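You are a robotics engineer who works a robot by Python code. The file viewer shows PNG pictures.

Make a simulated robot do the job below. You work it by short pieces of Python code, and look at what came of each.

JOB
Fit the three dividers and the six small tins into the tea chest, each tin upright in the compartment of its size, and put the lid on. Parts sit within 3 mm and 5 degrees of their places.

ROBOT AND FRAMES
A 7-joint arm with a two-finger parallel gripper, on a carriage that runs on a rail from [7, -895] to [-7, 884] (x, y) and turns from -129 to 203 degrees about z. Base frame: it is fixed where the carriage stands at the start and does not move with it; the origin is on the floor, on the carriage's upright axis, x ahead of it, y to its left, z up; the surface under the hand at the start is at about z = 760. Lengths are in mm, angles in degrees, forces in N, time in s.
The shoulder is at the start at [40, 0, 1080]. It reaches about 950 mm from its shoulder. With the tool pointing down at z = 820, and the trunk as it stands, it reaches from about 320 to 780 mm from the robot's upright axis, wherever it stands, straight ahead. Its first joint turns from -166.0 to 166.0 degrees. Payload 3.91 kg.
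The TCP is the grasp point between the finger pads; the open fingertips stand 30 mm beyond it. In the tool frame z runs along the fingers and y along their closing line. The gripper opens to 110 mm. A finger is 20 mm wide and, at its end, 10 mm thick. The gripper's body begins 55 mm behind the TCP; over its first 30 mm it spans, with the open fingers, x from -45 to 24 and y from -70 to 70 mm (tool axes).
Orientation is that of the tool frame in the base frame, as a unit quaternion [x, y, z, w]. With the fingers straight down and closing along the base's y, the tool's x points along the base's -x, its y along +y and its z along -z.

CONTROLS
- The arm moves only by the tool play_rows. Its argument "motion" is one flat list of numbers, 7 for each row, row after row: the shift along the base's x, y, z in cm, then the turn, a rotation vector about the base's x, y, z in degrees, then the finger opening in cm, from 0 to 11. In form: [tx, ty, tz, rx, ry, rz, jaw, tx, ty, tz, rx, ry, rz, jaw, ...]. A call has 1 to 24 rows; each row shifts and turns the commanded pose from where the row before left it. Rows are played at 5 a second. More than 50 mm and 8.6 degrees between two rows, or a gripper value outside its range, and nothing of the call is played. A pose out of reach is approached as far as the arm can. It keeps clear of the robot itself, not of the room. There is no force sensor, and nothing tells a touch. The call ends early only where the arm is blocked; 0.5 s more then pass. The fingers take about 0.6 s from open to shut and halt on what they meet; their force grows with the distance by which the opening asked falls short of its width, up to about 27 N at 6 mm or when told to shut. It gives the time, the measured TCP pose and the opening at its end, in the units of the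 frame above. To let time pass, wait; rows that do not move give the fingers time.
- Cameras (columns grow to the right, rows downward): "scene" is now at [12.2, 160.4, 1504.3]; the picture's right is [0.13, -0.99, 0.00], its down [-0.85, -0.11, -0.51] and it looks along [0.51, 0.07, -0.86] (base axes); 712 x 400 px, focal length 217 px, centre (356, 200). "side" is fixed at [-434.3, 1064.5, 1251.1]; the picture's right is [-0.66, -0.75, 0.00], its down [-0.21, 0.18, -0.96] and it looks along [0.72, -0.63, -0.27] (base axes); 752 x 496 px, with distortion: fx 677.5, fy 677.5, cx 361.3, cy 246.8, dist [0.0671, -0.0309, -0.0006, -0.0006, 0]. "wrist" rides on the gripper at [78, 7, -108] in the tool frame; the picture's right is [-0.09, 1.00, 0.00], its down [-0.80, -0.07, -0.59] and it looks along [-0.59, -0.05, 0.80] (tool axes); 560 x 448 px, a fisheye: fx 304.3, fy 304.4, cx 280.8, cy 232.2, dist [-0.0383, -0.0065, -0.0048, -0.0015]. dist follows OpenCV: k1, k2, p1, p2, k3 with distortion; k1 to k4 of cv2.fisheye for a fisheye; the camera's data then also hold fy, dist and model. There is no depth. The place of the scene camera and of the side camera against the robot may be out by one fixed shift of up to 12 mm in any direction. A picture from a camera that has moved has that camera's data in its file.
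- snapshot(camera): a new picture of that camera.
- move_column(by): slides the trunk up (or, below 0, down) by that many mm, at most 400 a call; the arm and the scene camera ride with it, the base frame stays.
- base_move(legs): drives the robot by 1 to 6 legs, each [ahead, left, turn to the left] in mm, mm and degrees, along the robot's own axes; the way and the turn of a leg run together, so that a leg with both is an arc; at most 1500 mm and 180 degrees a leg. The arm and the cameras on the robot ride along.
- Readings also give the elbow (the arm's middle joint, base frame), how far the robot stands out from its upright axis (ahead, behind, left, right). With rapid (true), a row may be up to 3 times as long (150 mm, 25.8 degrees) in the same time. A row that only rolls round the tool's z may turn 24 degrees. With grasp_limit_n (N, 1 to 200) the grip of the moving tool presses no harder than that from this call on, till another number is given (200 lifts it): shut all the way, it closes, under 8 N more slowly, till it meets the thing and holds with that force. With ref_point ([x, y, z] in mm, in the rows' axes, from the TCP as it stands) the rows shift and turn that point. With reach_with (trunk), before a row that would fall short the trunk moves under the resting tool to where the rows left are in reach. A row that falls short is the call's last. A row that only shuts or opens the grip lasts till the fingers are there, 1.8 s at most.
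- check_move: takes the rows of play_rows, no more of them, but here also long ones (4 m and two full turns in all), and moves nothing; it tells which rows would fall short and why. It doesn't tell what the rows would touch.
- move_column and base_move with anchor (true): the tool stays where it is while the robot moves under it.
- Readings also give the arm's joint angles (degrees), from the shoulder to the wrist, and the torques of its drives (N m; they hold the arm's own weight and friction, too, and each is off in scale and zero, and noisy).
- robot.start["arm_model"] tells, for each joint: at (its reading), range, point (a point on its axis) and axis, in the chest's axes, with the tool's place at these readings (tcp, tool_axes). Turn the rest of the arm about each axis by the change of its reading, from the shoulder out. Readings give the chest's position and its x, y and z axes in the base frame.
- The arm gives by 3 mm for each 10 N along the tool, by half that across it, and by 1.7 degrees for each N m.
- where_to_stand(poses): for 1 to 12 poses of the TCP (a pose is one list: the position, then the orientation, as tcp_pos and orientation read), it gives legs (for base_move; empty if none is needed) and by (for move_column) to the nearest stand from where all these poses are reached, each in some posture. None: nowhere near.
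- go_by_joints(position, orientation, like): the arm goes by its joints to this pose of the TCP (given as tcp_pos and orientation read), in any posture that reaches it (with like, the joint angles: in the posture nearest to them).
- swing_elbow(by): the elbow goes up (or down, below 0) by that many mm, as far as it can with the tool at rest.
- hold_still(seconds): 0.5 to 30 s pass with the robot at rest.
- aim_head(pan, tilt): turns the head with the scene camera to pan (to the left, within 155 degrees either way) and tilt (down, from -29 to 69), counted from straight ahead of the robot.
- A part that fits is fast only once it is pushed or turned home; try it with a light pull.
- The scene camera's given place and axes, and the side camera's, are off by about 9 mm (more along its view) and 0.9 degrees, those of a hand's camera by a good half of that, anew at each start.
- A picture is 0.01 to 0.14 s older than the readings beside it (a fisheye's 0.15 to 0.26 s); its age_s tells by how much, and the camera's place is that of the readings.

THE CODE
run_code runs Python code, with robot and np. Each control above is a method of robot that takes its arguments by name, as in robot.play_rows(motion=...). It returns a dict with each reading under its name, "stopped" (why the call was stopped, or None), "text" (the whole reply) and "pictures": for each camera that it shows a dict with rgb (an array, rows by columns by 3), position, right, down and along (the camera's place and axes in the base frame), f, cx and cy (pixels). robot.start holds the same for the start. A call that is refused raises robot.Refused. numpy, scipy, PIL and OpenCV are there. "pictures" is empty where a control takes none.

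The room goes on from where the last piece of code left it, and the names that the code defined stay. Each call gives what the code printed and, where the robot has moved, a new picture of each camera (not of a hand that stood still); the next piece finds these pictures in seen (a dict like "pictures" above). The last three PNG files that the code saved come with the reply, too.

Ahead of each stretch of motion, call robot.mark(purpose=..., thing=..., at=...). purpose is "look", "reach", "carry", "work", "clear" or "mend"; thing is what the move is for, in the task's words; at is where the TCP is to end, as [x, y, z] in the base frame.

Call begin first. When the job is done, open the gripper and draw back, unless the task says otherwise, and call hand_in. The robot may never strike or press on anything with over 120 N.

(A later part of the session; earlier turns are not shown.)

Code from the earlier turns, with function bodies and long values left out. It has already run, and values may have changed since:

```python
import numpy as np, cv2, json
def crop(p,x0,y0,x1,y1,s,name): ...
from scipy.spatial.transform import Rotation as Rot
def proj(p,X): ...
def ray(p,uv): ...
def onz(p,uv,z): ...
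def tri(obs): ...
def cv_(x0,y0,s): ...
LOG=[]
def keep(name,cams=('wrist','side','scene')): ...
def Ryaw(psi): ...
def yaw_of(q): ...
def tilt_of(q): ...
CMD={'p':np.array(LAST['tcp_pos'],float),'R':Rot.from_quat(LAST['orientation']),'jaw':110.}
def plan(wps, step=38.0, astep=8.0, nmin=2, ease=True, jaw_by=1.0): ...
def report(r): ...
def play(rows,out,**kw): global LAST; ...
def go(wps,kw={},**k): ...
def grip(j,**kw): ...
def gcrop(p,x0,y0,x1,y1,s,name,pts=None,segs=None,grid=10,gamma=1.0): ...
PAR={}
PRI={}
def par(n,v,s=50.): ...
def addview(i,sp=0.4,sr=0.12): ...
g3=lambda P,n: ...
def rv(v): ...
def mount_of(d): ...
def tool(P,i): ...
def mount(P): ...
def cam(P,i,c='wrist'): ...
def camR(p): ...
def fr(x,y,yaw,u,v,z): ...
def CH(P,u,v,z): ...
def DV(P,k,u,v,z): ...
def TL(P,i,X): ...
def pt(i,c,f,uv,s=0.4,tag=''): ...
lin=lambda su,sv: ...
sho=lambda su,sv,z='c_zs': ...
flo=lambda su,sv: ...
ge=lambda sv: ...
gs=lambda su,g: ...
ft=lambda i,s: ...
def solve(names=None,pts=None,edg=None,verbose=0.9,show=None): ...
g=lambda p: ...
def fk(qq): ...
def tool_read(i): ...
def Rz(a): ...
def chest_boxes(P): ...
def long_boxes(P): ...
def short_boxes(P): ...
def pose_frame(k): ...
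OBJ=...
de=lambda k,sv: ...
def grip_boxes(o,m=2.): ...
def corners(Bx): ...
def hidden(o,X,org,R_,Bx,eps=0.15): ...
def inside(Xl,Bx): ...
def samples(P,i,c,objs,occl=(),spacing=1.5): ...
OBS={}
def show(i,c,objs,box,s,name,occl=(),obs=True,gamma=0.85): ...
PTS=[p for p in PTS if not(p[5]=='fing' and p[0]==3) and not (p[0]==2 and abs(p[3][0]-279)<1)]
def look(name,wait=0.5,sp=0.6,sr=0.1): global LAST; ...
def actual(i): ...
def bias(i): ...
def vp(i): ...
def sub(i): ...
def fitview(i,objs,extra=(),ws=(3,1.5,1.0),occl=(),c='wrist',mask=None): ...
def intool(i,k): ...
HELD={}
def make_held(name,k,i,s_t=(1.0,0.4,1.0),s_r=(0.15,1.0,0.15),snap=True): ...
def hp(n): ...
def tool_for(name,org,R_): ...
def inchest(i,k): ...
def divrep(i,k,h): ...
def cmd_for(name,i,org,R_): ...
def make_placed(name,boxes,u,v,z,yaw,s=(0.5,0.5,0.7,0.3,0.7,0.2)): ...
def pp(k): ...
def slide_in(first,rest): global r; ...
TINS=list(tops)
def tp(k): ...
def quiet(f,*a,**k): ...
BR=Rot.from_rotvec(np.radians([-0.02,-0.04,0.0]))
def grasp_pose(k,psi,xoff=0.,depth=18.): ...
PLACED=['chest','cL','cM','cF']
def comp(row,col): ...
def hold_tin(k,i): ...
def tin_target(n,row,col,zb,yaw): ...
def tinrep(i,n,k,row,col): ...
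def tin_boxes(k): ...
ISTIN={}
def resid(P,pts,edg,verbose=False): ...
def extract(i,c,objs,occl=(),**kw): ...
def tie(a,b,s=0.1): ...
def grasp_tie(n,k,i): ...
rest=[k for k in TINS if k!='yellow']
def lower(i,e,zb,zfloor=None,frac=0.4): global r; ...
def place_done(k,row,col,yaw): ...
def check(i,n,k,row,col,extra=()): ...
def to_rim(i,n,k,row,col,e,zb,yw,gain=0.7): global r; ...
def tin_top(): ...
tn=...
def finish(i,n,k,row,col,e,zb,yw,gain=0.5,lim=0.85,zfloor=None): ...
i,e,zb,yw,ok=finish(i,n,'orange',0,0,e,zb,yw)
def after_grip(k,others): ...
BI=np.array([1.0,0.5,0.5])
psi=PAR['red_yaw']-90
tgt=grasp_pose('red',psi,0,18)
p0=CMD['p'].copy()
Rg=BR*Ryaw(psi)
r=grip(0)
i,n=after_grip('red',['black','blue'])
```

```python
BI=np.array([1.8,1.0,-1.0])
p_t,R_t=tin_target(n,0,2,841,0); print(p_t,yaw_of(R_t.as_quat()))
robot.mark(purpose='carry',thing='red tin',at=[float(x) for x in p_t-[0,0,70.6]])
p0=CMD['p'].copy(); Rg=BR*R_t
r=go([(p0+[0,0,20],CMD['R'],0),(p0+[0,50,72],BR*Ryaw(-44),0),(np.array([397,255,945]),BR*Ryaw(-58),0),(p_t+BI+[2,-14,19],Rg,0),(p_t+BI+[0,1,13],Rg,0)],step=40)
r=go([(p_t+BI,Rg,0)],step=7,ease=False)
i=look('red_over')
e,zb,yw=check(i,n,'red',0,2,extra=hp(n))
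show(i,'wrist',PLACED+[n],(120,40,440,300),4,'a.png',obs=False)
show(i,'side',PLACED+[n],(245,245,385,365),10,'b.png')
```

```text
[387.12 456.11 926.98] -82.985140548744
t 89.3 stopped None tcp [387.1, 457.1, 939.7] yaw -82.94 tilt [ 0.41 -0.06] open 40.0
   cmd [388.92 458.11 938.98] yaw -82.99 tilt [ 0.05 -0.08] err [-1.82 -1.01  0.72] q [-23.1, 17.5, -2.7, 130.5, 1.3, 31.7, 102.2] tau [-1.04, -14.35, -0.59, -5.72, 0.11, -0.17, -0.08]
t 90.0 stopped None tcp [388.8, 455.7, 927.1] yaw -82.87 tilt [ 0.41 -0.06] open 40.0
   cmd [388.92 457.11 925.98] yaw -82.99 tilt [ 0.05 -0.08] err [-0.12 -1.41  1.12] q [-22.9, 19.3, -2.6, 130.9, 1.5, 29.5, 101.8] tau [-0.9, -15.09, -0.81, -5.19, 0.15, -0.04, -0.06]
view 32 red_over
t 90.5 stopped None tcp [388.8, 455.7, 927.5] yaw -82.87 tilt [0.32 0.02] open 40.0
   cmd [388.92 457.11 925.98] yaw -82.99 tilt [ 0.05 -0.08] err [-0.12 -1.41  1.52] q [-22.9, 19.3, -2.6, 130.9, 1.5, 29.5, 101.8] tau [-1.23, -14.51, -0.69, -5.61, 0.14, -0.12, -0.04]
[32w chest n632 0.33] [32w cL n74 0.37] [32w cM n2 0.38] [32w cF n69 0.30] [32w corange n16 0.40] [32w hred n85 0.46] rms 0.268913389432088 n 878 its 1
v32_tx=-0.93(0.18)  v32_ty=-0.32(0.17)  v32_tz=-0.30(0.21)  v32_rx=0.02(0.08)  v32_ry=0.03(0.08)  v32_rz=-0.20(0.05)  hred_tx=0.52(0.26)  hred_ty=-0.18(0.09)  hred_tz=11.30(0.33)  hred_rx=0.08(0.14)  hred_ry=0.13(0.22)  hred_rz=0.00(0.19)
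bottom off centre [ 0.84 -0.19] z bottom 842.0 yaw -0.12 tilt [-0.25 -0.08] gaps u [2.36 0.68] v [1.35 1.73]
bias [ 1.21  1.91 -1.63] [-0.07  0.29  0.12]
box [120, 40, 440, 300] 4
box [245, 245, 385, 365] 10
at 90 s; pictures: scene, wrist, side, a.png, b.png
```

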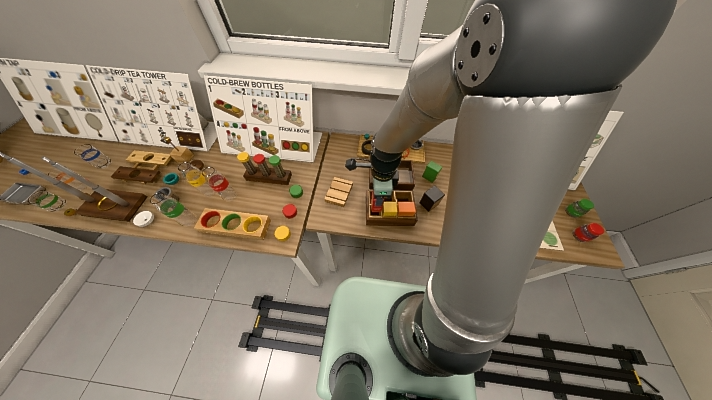

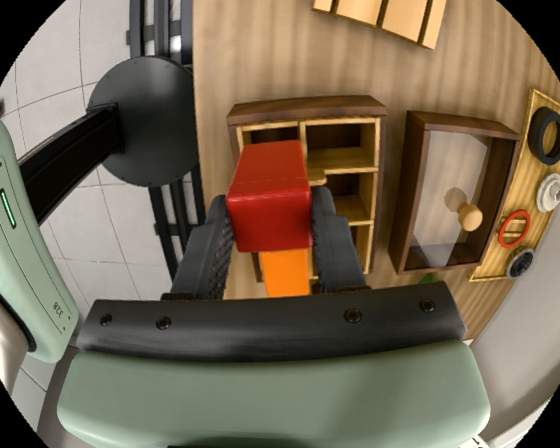

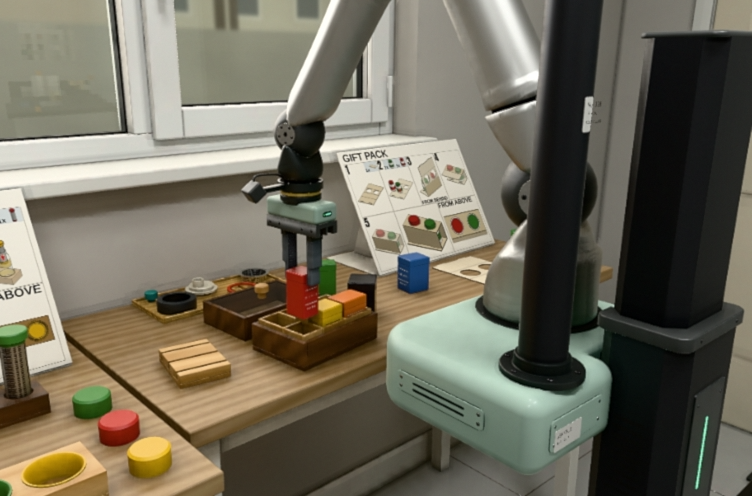

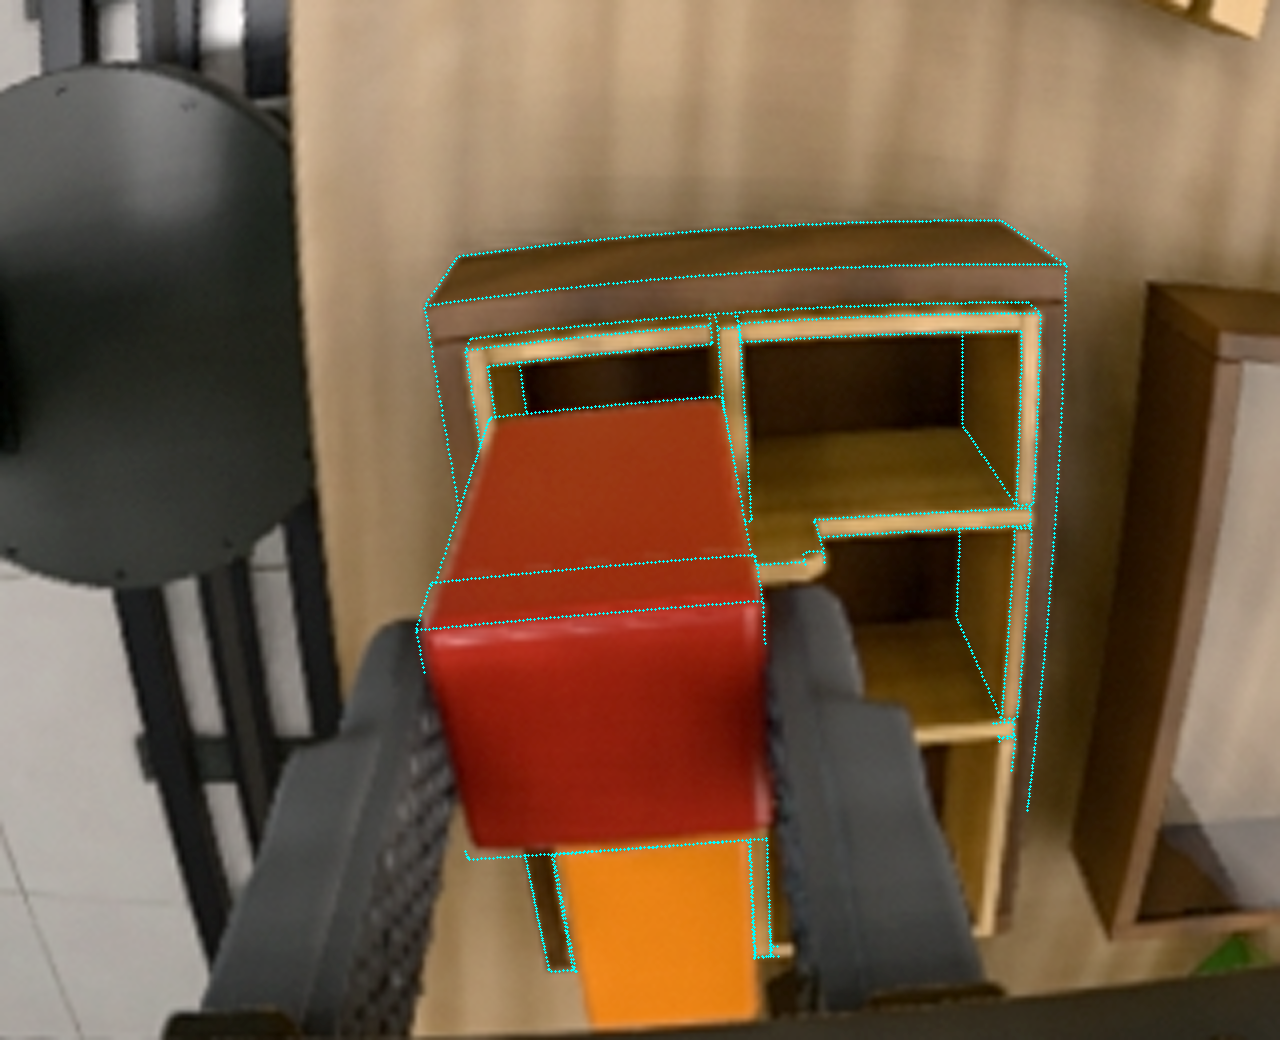

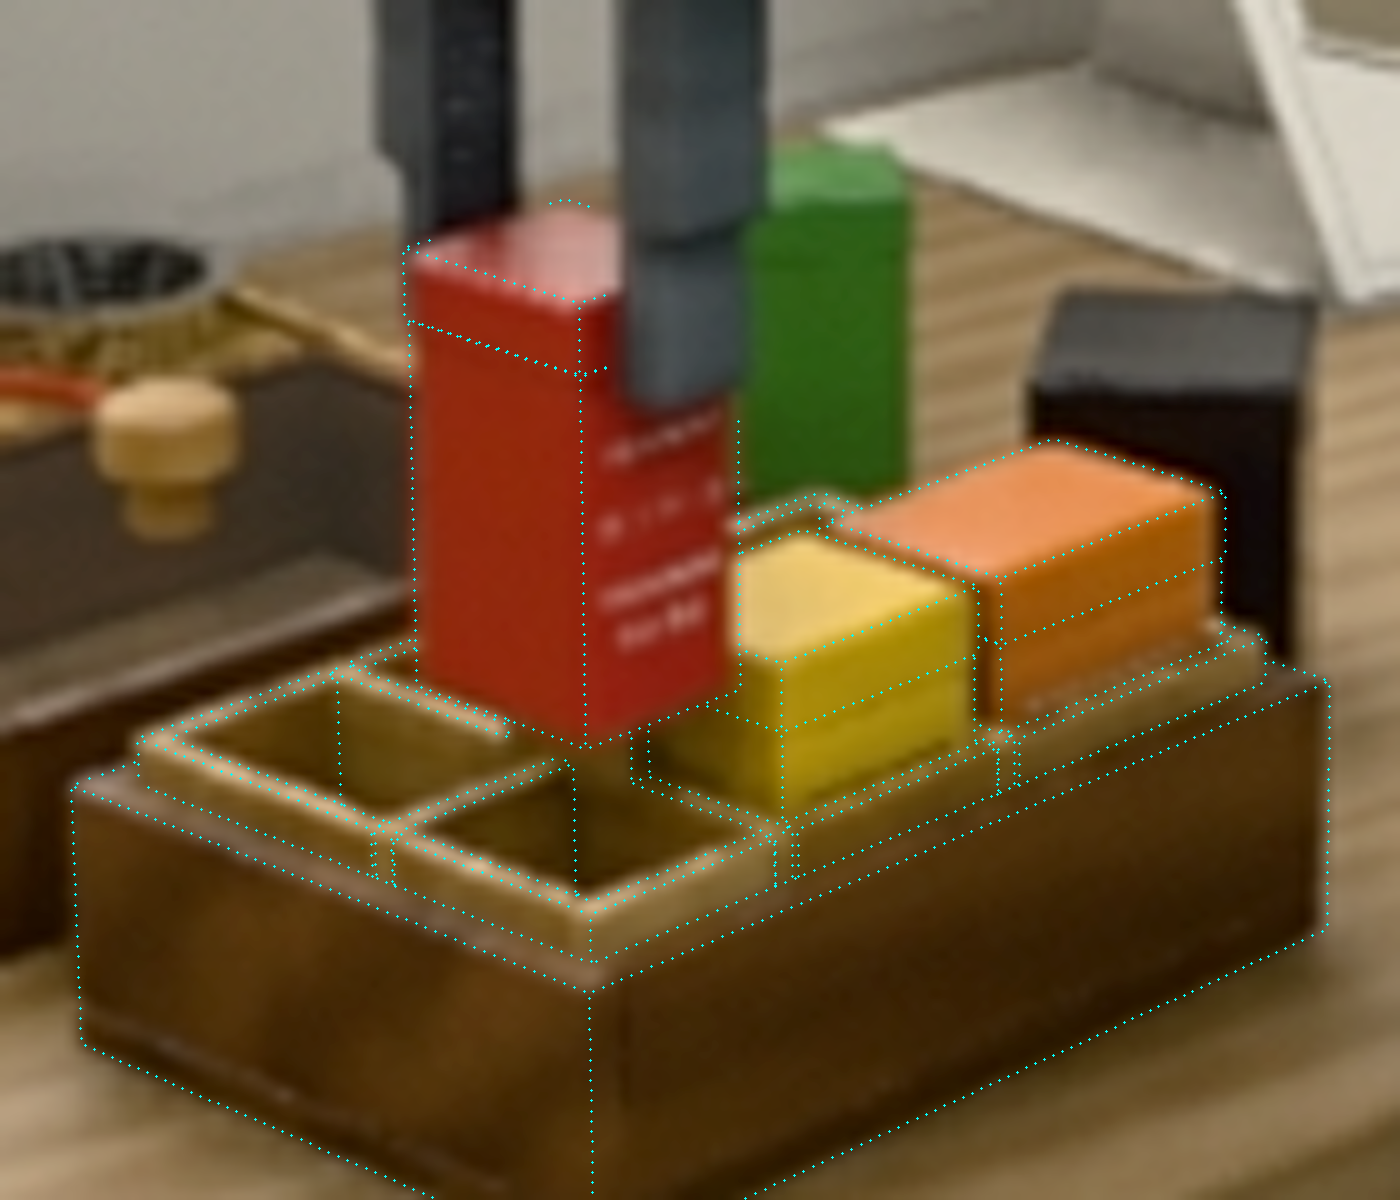

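```python
i,e,zb,yw,ok=finish(i,n,'red',0,2,e,zb,yw,gain=0.7,lim=0.95)
```

```text
t 91.5 stopped None tcp [386.5, 456.4, 917.2] yaw -82.87 tilt [0.32 0.02] open 40.0
   cmd [388.33 457.18 916.47] yaw -82.89 tilt [ 0.05 -0.08] err [-1.83 -0.78  0.73] q [-22.9, 20.7, -2.6, 131.3, 1.7, 27.8, 101.7] tau [-1.75, -14.46, -1.16, -5.06, 0.11, -0.2, -0.07]
t 92.5 stopped None tcp [386.9, 455.6, 904.5] yaw -82.87 tilt [0.32 0.02] open 40.0
   cmd [388.33 457.18 904.95] yaw -82.89 tilt [ 0.05 -0.08] err [-1.43 -1.58 -0.45] q [-22.8, 22.4, -2.5, 131.6, 1.9, 25.8, 101.4] tau [-1.22, -15.16, -1.08, -4.85, 0.08, -0.22, -0.14]
view 33 red_rim
t 93.0 stopped None tcp [386.8, 455.5, 904.5] yaw -82.87 tilt [0.32 0.02] open 40.0
   cmd [388.33 457.18 904.95] yaw -82.89 tilt [ 0.05 -0.08] err [-1.53 -1.68 -0.45] q [-22.8, 22.3, -2.5, 131.6, 1.9, 25.8, 101.4] tau [-1.6, -15.04, -1.01, -4.9, 0.06, -0.16, -0.06]
[33w chest n743 0.39] [33w cL n56 0.47] [33w cM n8 0.39] [33w cF n63 0.23] [33w cyellow n21 0.44] [33w corange n14 0.77] [33w hred n81 0.52] rms 0.3188817158040025 n 986 its 1
v33_tx=-0.25(0.15)  v33_ty=-0.90(0.14)  v33_tz=0.09(0.17)  v33_rx=0.09(0.08)  v33_ry=0.02(0.08)  v33_rz=-0.13(0.05)
bottom off centre [-0.34 -0.63] z bottom 819.3 yaw -0.05 tilt [-0.26 -0.15] gaps u [1.2  1.89] v [0.93 2.2 ]
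bias [1.72 2.66 0.08] [-0.14  0.28  0.14]
t 94.1 stopped None tcp [386.4, 456.0, 900.4] yaw -82.87 tilt [0.32 0.02] open 40.0
   cmd [388.43 457.44 899.16] yaw -82.89 tilt [ 0.05 -0.08] err [-2.03 -1.44  1.24] q [-22.8, 23.2, -2.5, 131.5, 2.0, 25.0, 101.4] tau [-1.37, -15.37, -0.46, -4.52, 0.15, -0.19, -0.09]
t 95.5 stopped None tcp [387.7, 456.5, 856.7] yaw -82.87 tilt [0.32 0.02] open 40.0
   cmd [388.43 457.44 856.02] yaw -82.89 tilt [ 0.05 -0.08] err [-0.73 -0.94  0.68] q [-22.5, 29.7, -2.1, 131.6, 2.9, 18.4, 100.6] tau [-1.23, -16.35, -0.91, -3.94, 0.12, -0.17, -0.14]
view 34 red_down
t 96.0 stopped None tcp [387.6, 456.4, 856.9] yaw -82.87 tilt [0.32 0.02] open 40.0
   cmd [388.43 457.44 856.02] yaw -82.89 tilt [ 0.05 -0.08] err [-0.83 -1.04  0.88] q [-22.5, 29.7, -2.1, 131.6, 2.9, 18.4, 100.7] tau [-1.51, -16.24, -1.35, -3.68, 0.02, -0.15, -0.04]
[34w chest n847 0.41] [34w cL n29 0.26] [34w cF n47 0.31] [34w cyellow n24 0.27] [34w hred n49 0.85] rms 0.3100063697151744 n 996 its 1
v34_tx=-0.37(0.07)  v34_ty=-0.43(0.10)  v34_tz=-0.05(0.14)  v34_rx=0.18(0.08)  v34_ry=-0.04(0.07)  v34_rz=-0.14(0.05)
bottom off centre [0.16 0.45] z bottom 771.7 yaw -0.03 tilt [-0.29 -0.15] gaps u [1.71 1.38] v [2.02 1.12]
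bias [ 1.51  1.8  -1.27] [-0.15  0.32  0.13]
box [80, 0, 480, 300] 3
box [255, 250, 385, 360] 10
lowered True
at 96 s; pictures: scene, wrist, side, a.png, b.png
```

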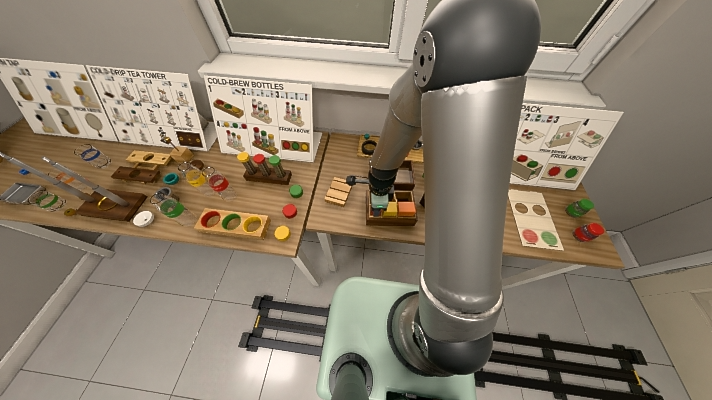

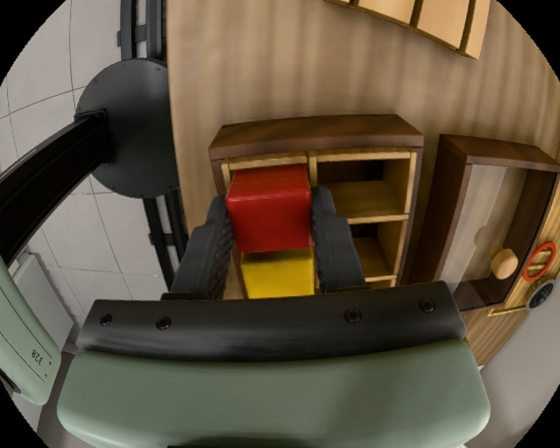

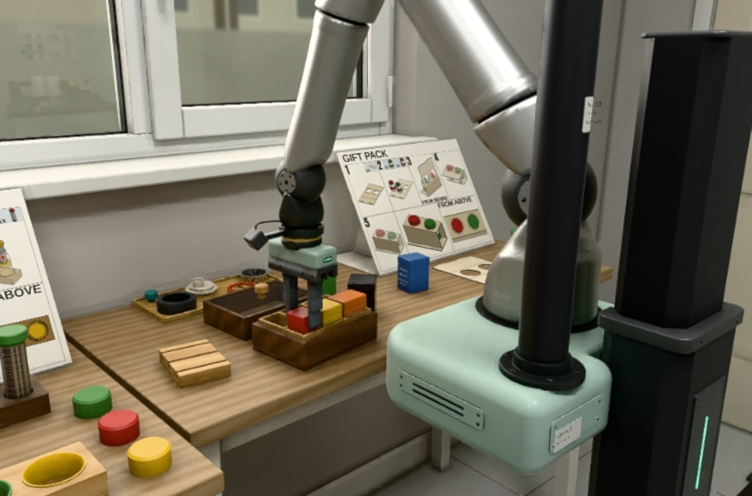

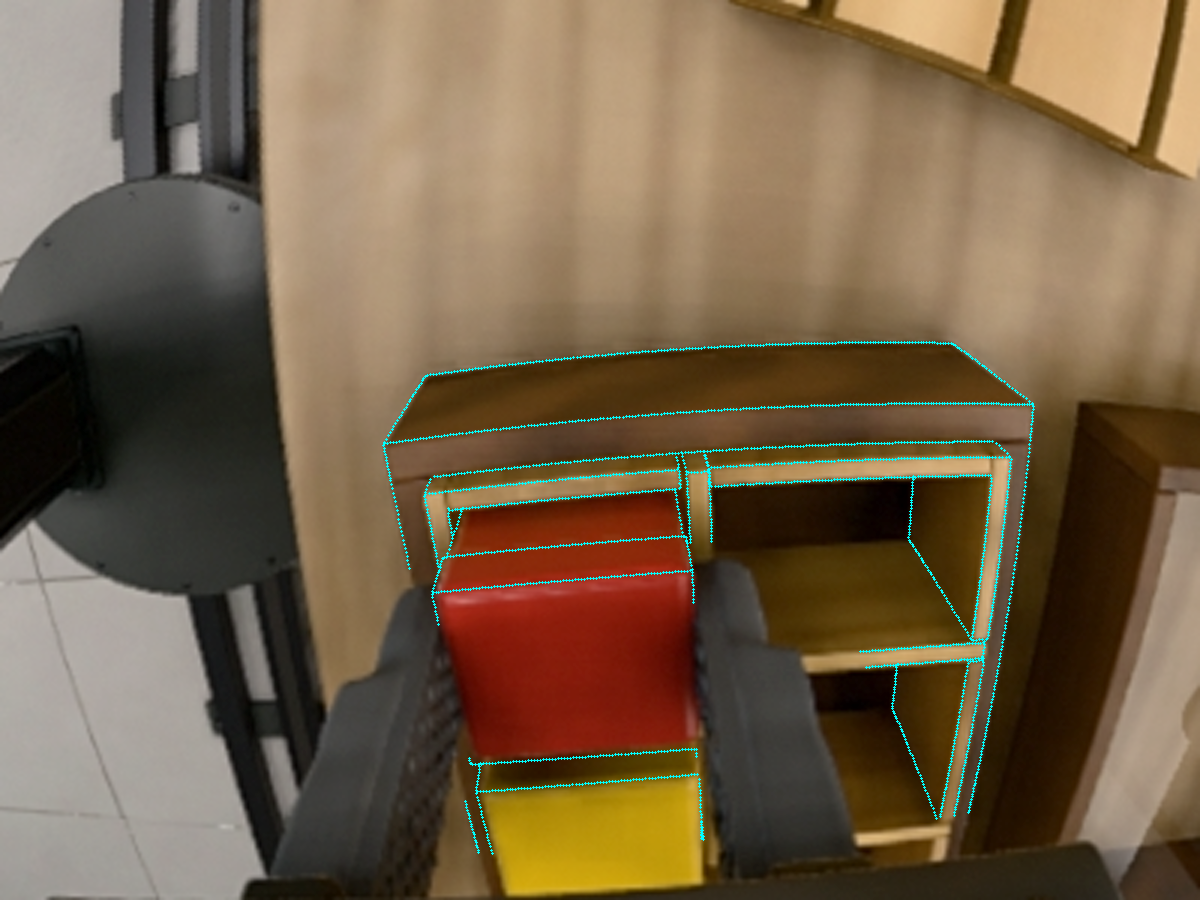

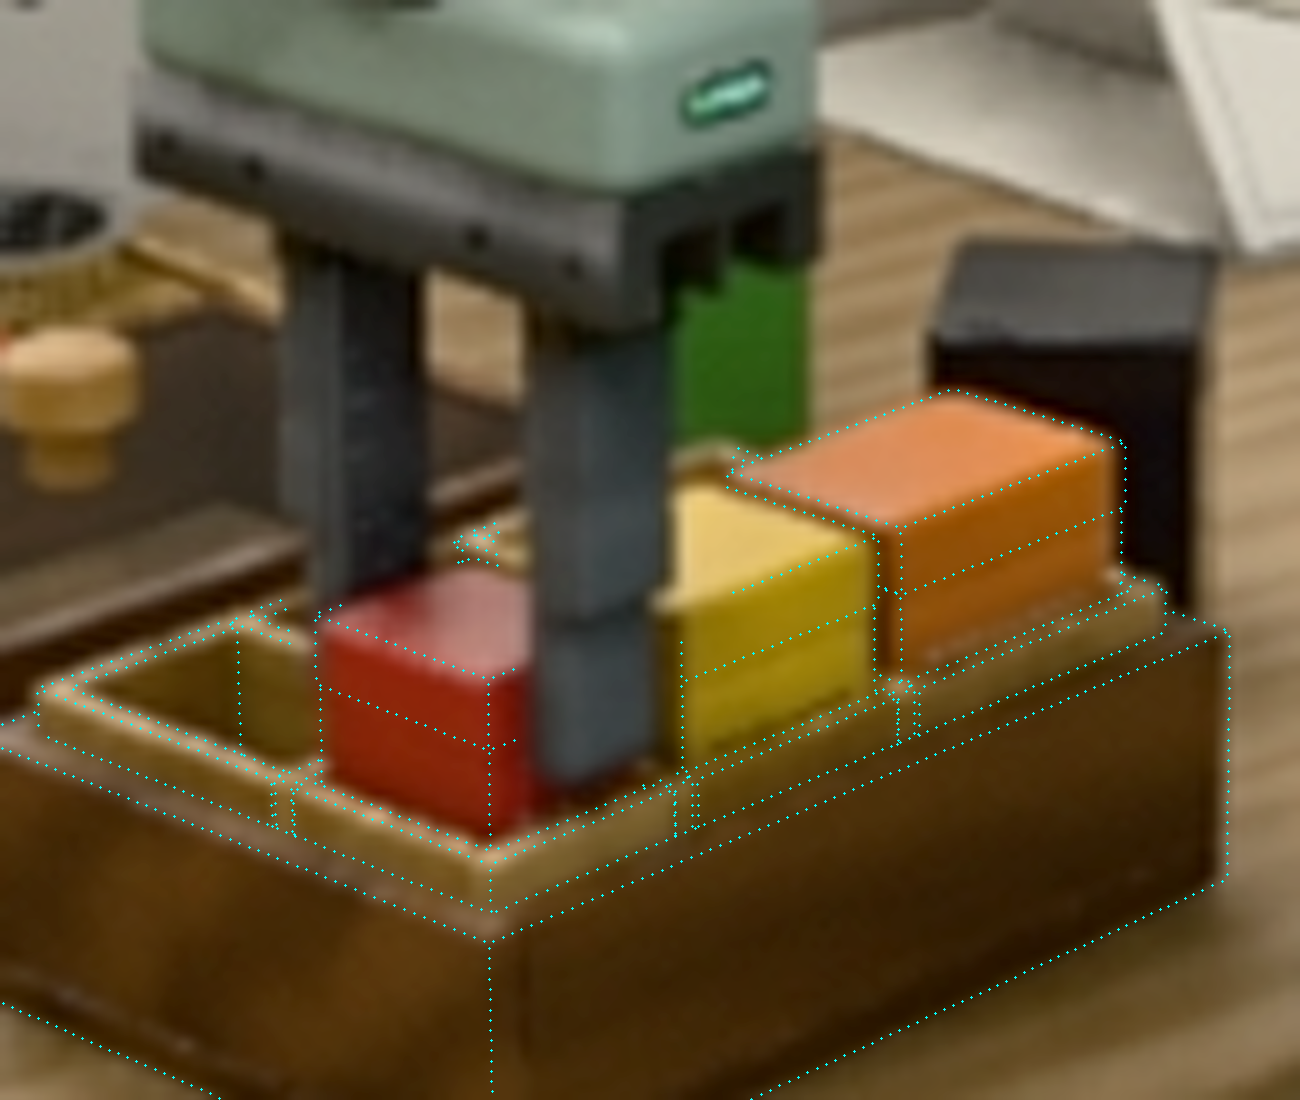

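```python
sdc=cam(PAR,0,'side'); scc=LOG[0]['scene']
gcrop(scc,200,20,520,200,5,'a.png'); gcrop(sdc,0,100,520,300,3,'b.png')
print('sign corners'); 
print(tri([(scc,(393,171)),(sdc,(377,267))]), tri([(scc,(407,91)),(sdc,(337,150))]))
```

```text
sign corners
(array([605.62,  83.51, 786.32]), [array([-0.7, -1.5]), array([2.6, 1.7])]) (array([ 768.42,   72.52, 1032.5 ]), [array([0.2, 0.6]), array([-0.6, -0.7])])
at 96 s; pictures: a.png, b.png
```

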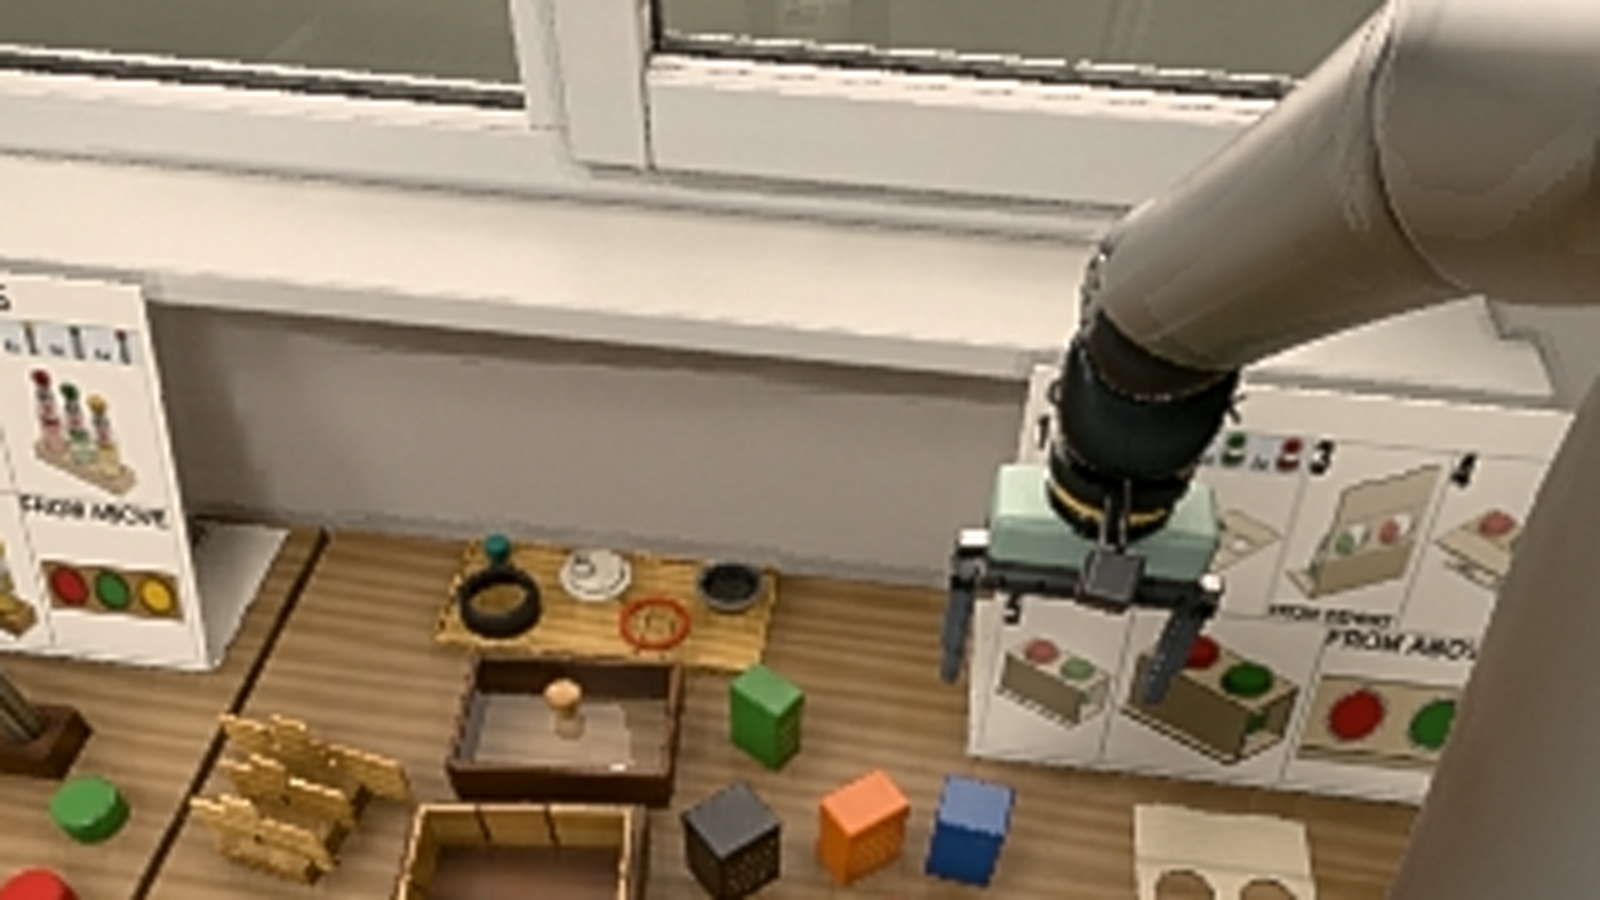

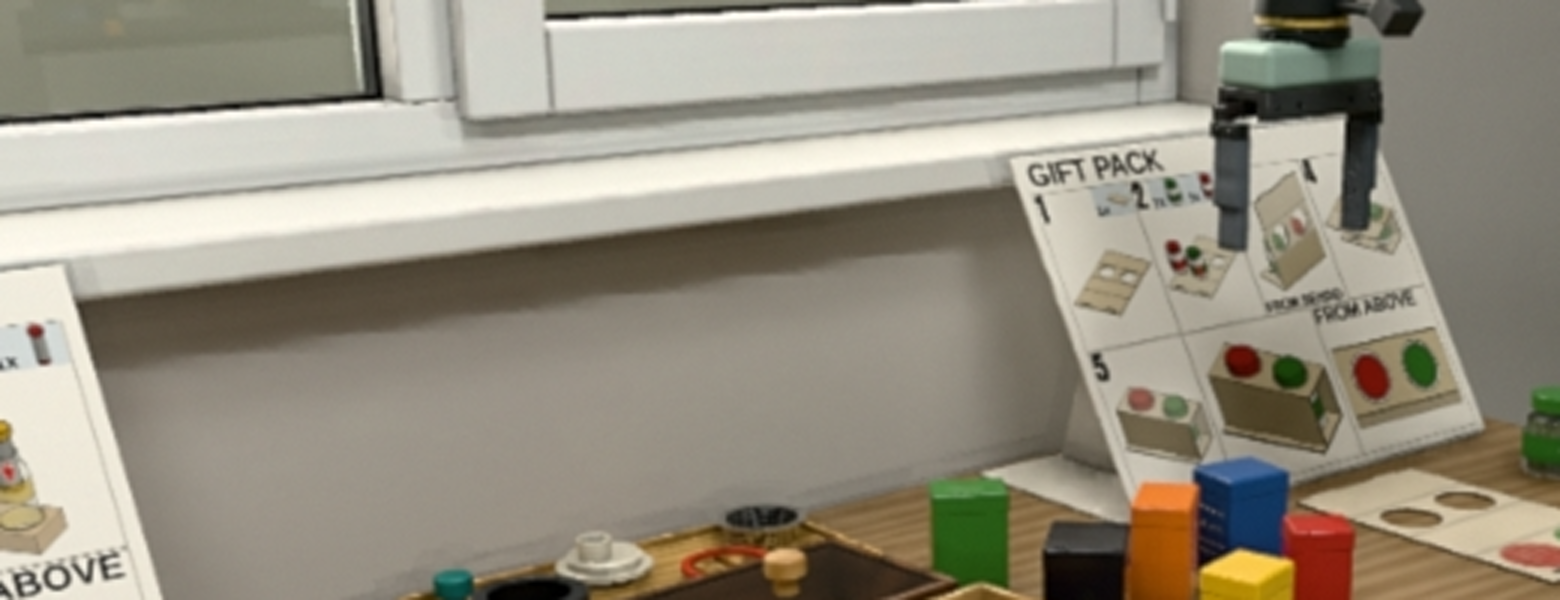

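```python
robot.mark(purpose='clear',thing='red tin',at=[float(x) for x in CMD['p']+[0,0,35]])
r=grip(52)
place_done('red',0,2,0)
BI=np.array([0.8,0.5,0.5])
psi=PAR['green_yaw']; tgt=grasp_pose('green',psi,-3,18); print(tgt,psi)
robot.mark(purpose='reach',thing='green tin',at=[float(x) for x in tgt])
p0=CMD['p'].copy(); Rg=BR*Ryaw(psi)
r=go([(p0+[0,0,28],CMD['R'],52),(p0+[10,-10,40],BR*Ryaw(-76),52),(tgt+BI+[-8,8,42],BR*Ryaw(psi-4),54),(tgt+BI+[0,0,27],Rg,54),(tgt+BI,Rg,49)],step=36,astep=8.3)
assert np.abs(np.array(r['tcp_pos'])-CMD['p']).max()<4
r=grip(0)
i,n=after_grip('green',['black','blue'])
```

```text
t 96.6 stopped None tcp [387.7, 456.4, 856.9] yaw -82.87 tilt [0.32 0.02] open 52.2
   cmd [388.43 457.44 856.02] yaw -82.89 tilt [ 0.05 -0.08] err [-0.73 -1.04  0.88] q [-22.5, 29.7, -2.1, 131.6, 2.9, 18.4, 100.6] tau [-1.57, -16.16, -1.29, -3.78, 0.03, -0.15, -0.04]
[609.88 243.92 846.55] 57.00100302161806
t 101.2 stopped None tcp [608.9, 241.6, 848.9] yaw 57.13 tilt [0.1  0.05] open 48.8
   cmd [610.68 244.42 847.05] yaw 57.00 tilt [ 0.04 -0.02] err [-1.78 -2.82  1.85] q [28.7, 53.7, 30.5, 89.5, -34.3, 46.4, -41.4] tau [-0.94, -23.56, 2.86, -5.81, 0.09, -0.11, -0.02]
t 101.8 stopped None tcp [608.8, 241.5, 849.0] yaw 56.87 tilt [ 0.05 -0.1 ] open 35.3
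   cmd [610.68 244.42 847.05] yaw 57.00 tilt [ 0.04 -0.02] err [-1.88 -2.92  1.95] q [28.7, 53.6, 30.5, 89.5, -34.3, 46.4, -41.4] tau [-1.59, -23.35, 2.7, -5.53, -0.01, -0.13, 0.03]
view 35 grip_green
t 101.8 stopped None tcp [608.8, 241.5, 849.0] yaw 56.87 tilt [ 0.05 -0.1 ] open 35.3
   cmd [610.68 244.42 847.05] yaw 57.00 tilt [ 0.04 -0.02] err [-1.88 -2.92  1.95] q [28.7, 53.6, 30.5, 89.5, -34.3, 46.4, -41.4] tau [-1.59, -23.35, 2.7, -5.53, -0.01, -0.13, 0.03]
[35w ggreen n97 0.66] [35w black n217 0.35] rms 0.33717394245415694 n 314 its 2
v35_tx=0.34(0.15)  v35_ty=-0.28(0.23)  v35_tz=-0.81(0.26)  v35_rx=0.07(0.09)  v35_ry=0.03(0.08)  v35_rz=0.07(0.09)  ggreen_x=609.14(0.25)  ggreen_y=241.42(0.28)  ggreen_yaw=57.79(0.43)
in tool [-0.19 -0.09 13.71]
[[-57.29   0.81  -0.1 ]
 [  0.81  57.29  -0.02]
 [  0.1   -0.02 -57.3 ]]
box [60, 40, 500, 300] 3
at 102 s; pictures: scene, wrist, side, a.png
```

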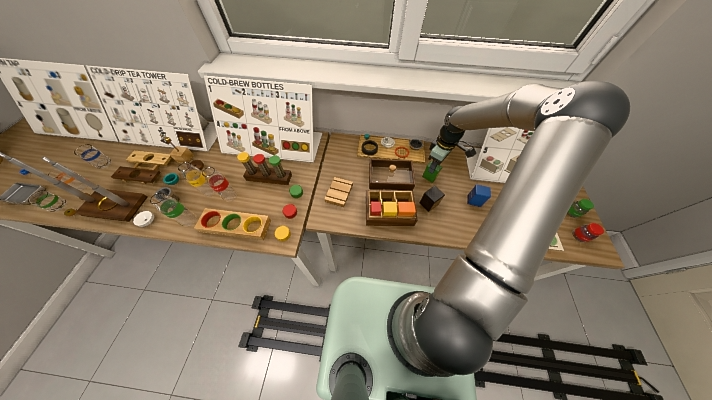

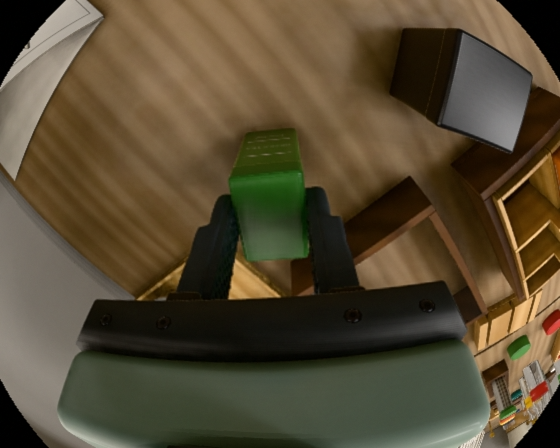

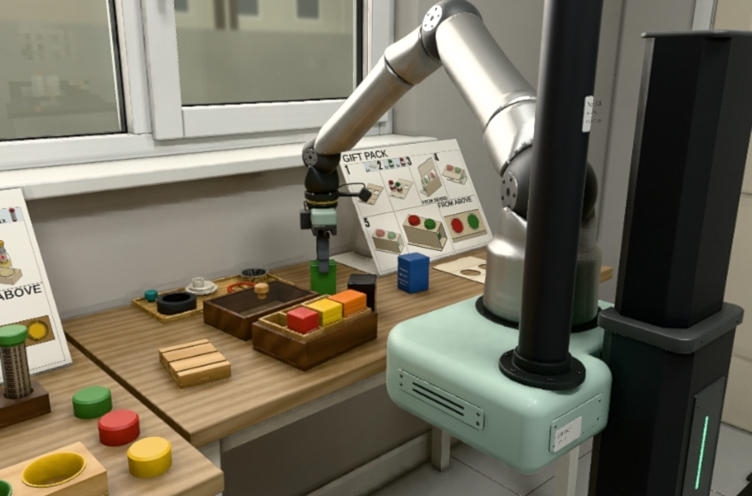

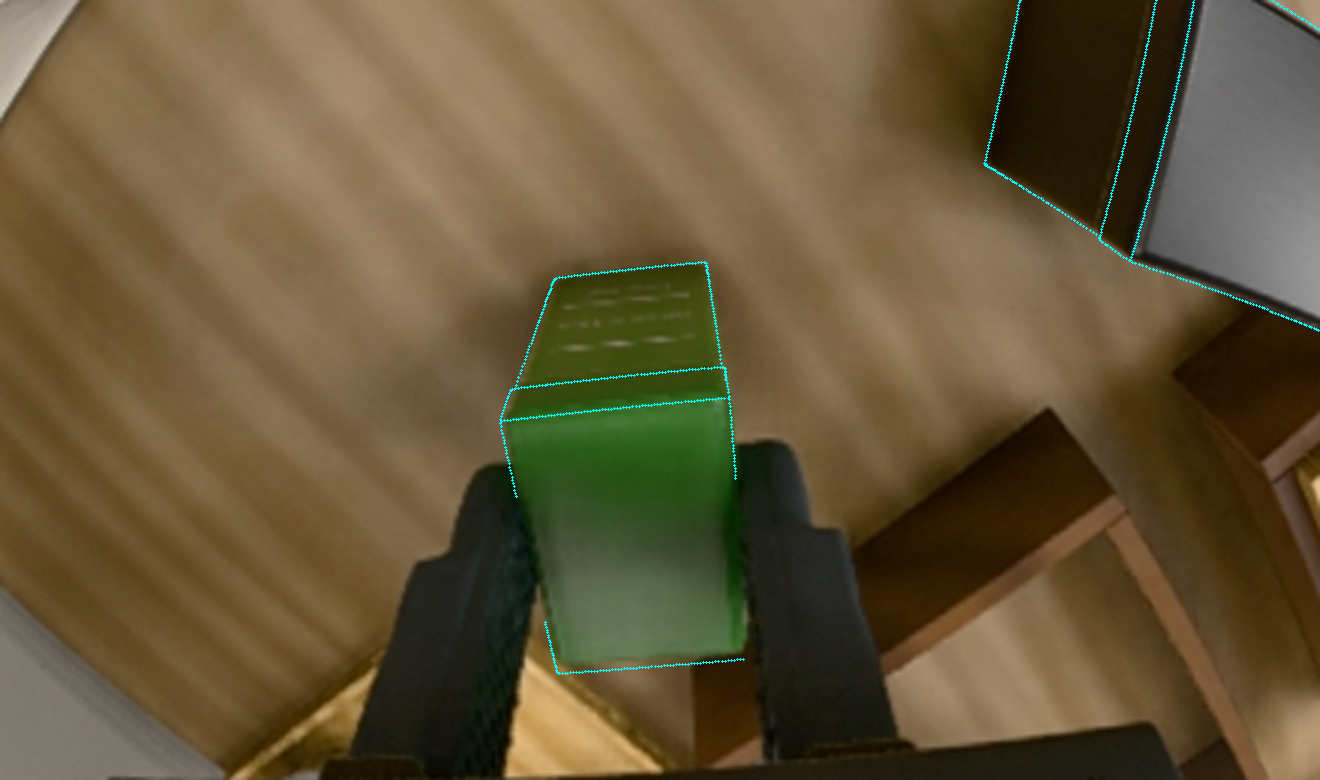

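```python
BI=np.array([1.2,1.0,-0.7])
p_t,R_t=tin_target(n,1,2,841,0); print(p_t,yaw_of(R_t.as_quat()))
robot.mark(purpose='carry',thing='green tin',at=[float(x) for x in p_t-[0,0,70.6]])
p0=CMD['p'].copy(); Rg=BR*R_t
r=go([(p0+[0,0,35],CMD['R'],0),(p0+[-10,14,76],BR*Ryaw(53),0),(p0+[-40,56,95],BR*Ryaw(44),0),(p_t+BI+[14,-10,17],Rg,0),(p_t+BI+[1,0,12],Rg,0)],step=38)
r=go([(p_t+BI,Rg,0)],step=6,ease=False)
i=look('green_over')
e,zb,yw=check(i,n,'green',1,2,extra=hp(n)+['cred_u','cred_v','cred_yaw','corange_u','corange_v','corange_yaw'])
show(i,'wrist',PLACED+[n],(30,0,400,290),4,'a.png',obs=False)
show(i,'side',PLACED+[n],(245,235,385,365),10,'b.png')
```

```text
[439.44 462.53 929.01] 7.014859451256011
t 104.5 stopped None tcp [435.7, 460.3, 940.9] yaw 7.34 tilt [-0.01  0.11] open 35.3
   cmd [441.64 463.53 940.31] yaw 7.01 tilt [ 0.13 -0.01] err [-5.94 -3.23  0.59] q [4.4, 24.7, 27.0, 121.7, -18.0, 37.2, 27.4] tau [-1.56, -15.37, 1.41, -6.05, 0.14, -0.01, -0.07]
t 105.3 stopped None tcp [436.8, 460.7, 930.2] yaw 7.34 tilt [0.1  0.24] open 35.3
   cmd [440.64 463.53 928.31] yaw 7.01 tilt [ 0.13 -0.01] err [-3.84 -2.83  1.89] q [3.5, 26.1, 26.1, 121.9, -19.0, 35.7, 28.2] tau [-1.27, -16.56, 0.8, -5.05, 0.0, -0.08, -0.06]
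view 36 green_over
t 105.8 stopped None tcp [436.7, 460.7, 930.3] yaw 7.34 tilt [0.1  0.24] open 35.3
   cmd [440.64 463.53 928.31] yaw 7.01 tilt [ 0.13 -0.01] err [-3.94 -2.83  1.99] q [3.5, 26.1, 26.1, 121.9, -19.0, 35.7, 28.2] tau [-1.31, -15.43, 0.93, -6.05, 0.15, -0.11, -0.1]
[36w chest n939 0.31] [36w cL n21 0.43] [36w cM n78 0.17] [36w cF n20 0.19] [36w cyellow n38 0.23] [36w corange n70 0.32] [36w cred n65 0.31] [36w hgreen n87 0.40] rms 0.2382682799046658 n 1318 its 1
v36_tx=0.04(0.15)  v36_ty=0.02(0.15)  v36_tz=-0.79(0.18)  v36_rx=-0.05(0.07)  v36_ry=-0.04(0.07)  v36_rz=-0.16(0.04)  hgreen_tx=0.62(0.24)  hgreen_ty=-0.28(0.09)  hgreen_tz=13.37(0.33)  hgreen_rx=0.10(0.16)  hgreen_ry=-0.02(0.22)  hgreen_rz=0.05(0.17)  cred_u=-28.72(0.15)  cred_v=58.00(0.25)  cred_yaw=0.30(0.72)  corange_u=-28.87(0.15)  corange_v=-46.98(0.24)  corange_yaw=-1.12(0.43)
bottom off centre [-2.95 -1.26] z bottom 842.2 yaw 0.12 tilt [-0.18 -0.07] gaps u [-1.64  4.27] v [0.22 2.75]
bias [ 3.42  2.54 -1.55] [-0.2   0.   -0.16]
box [30, 0, 400, 290] 4
box [245, 235, 385, 365] 10
at 106 s; pictures: scene, wrist, side, a.png, b.png
```

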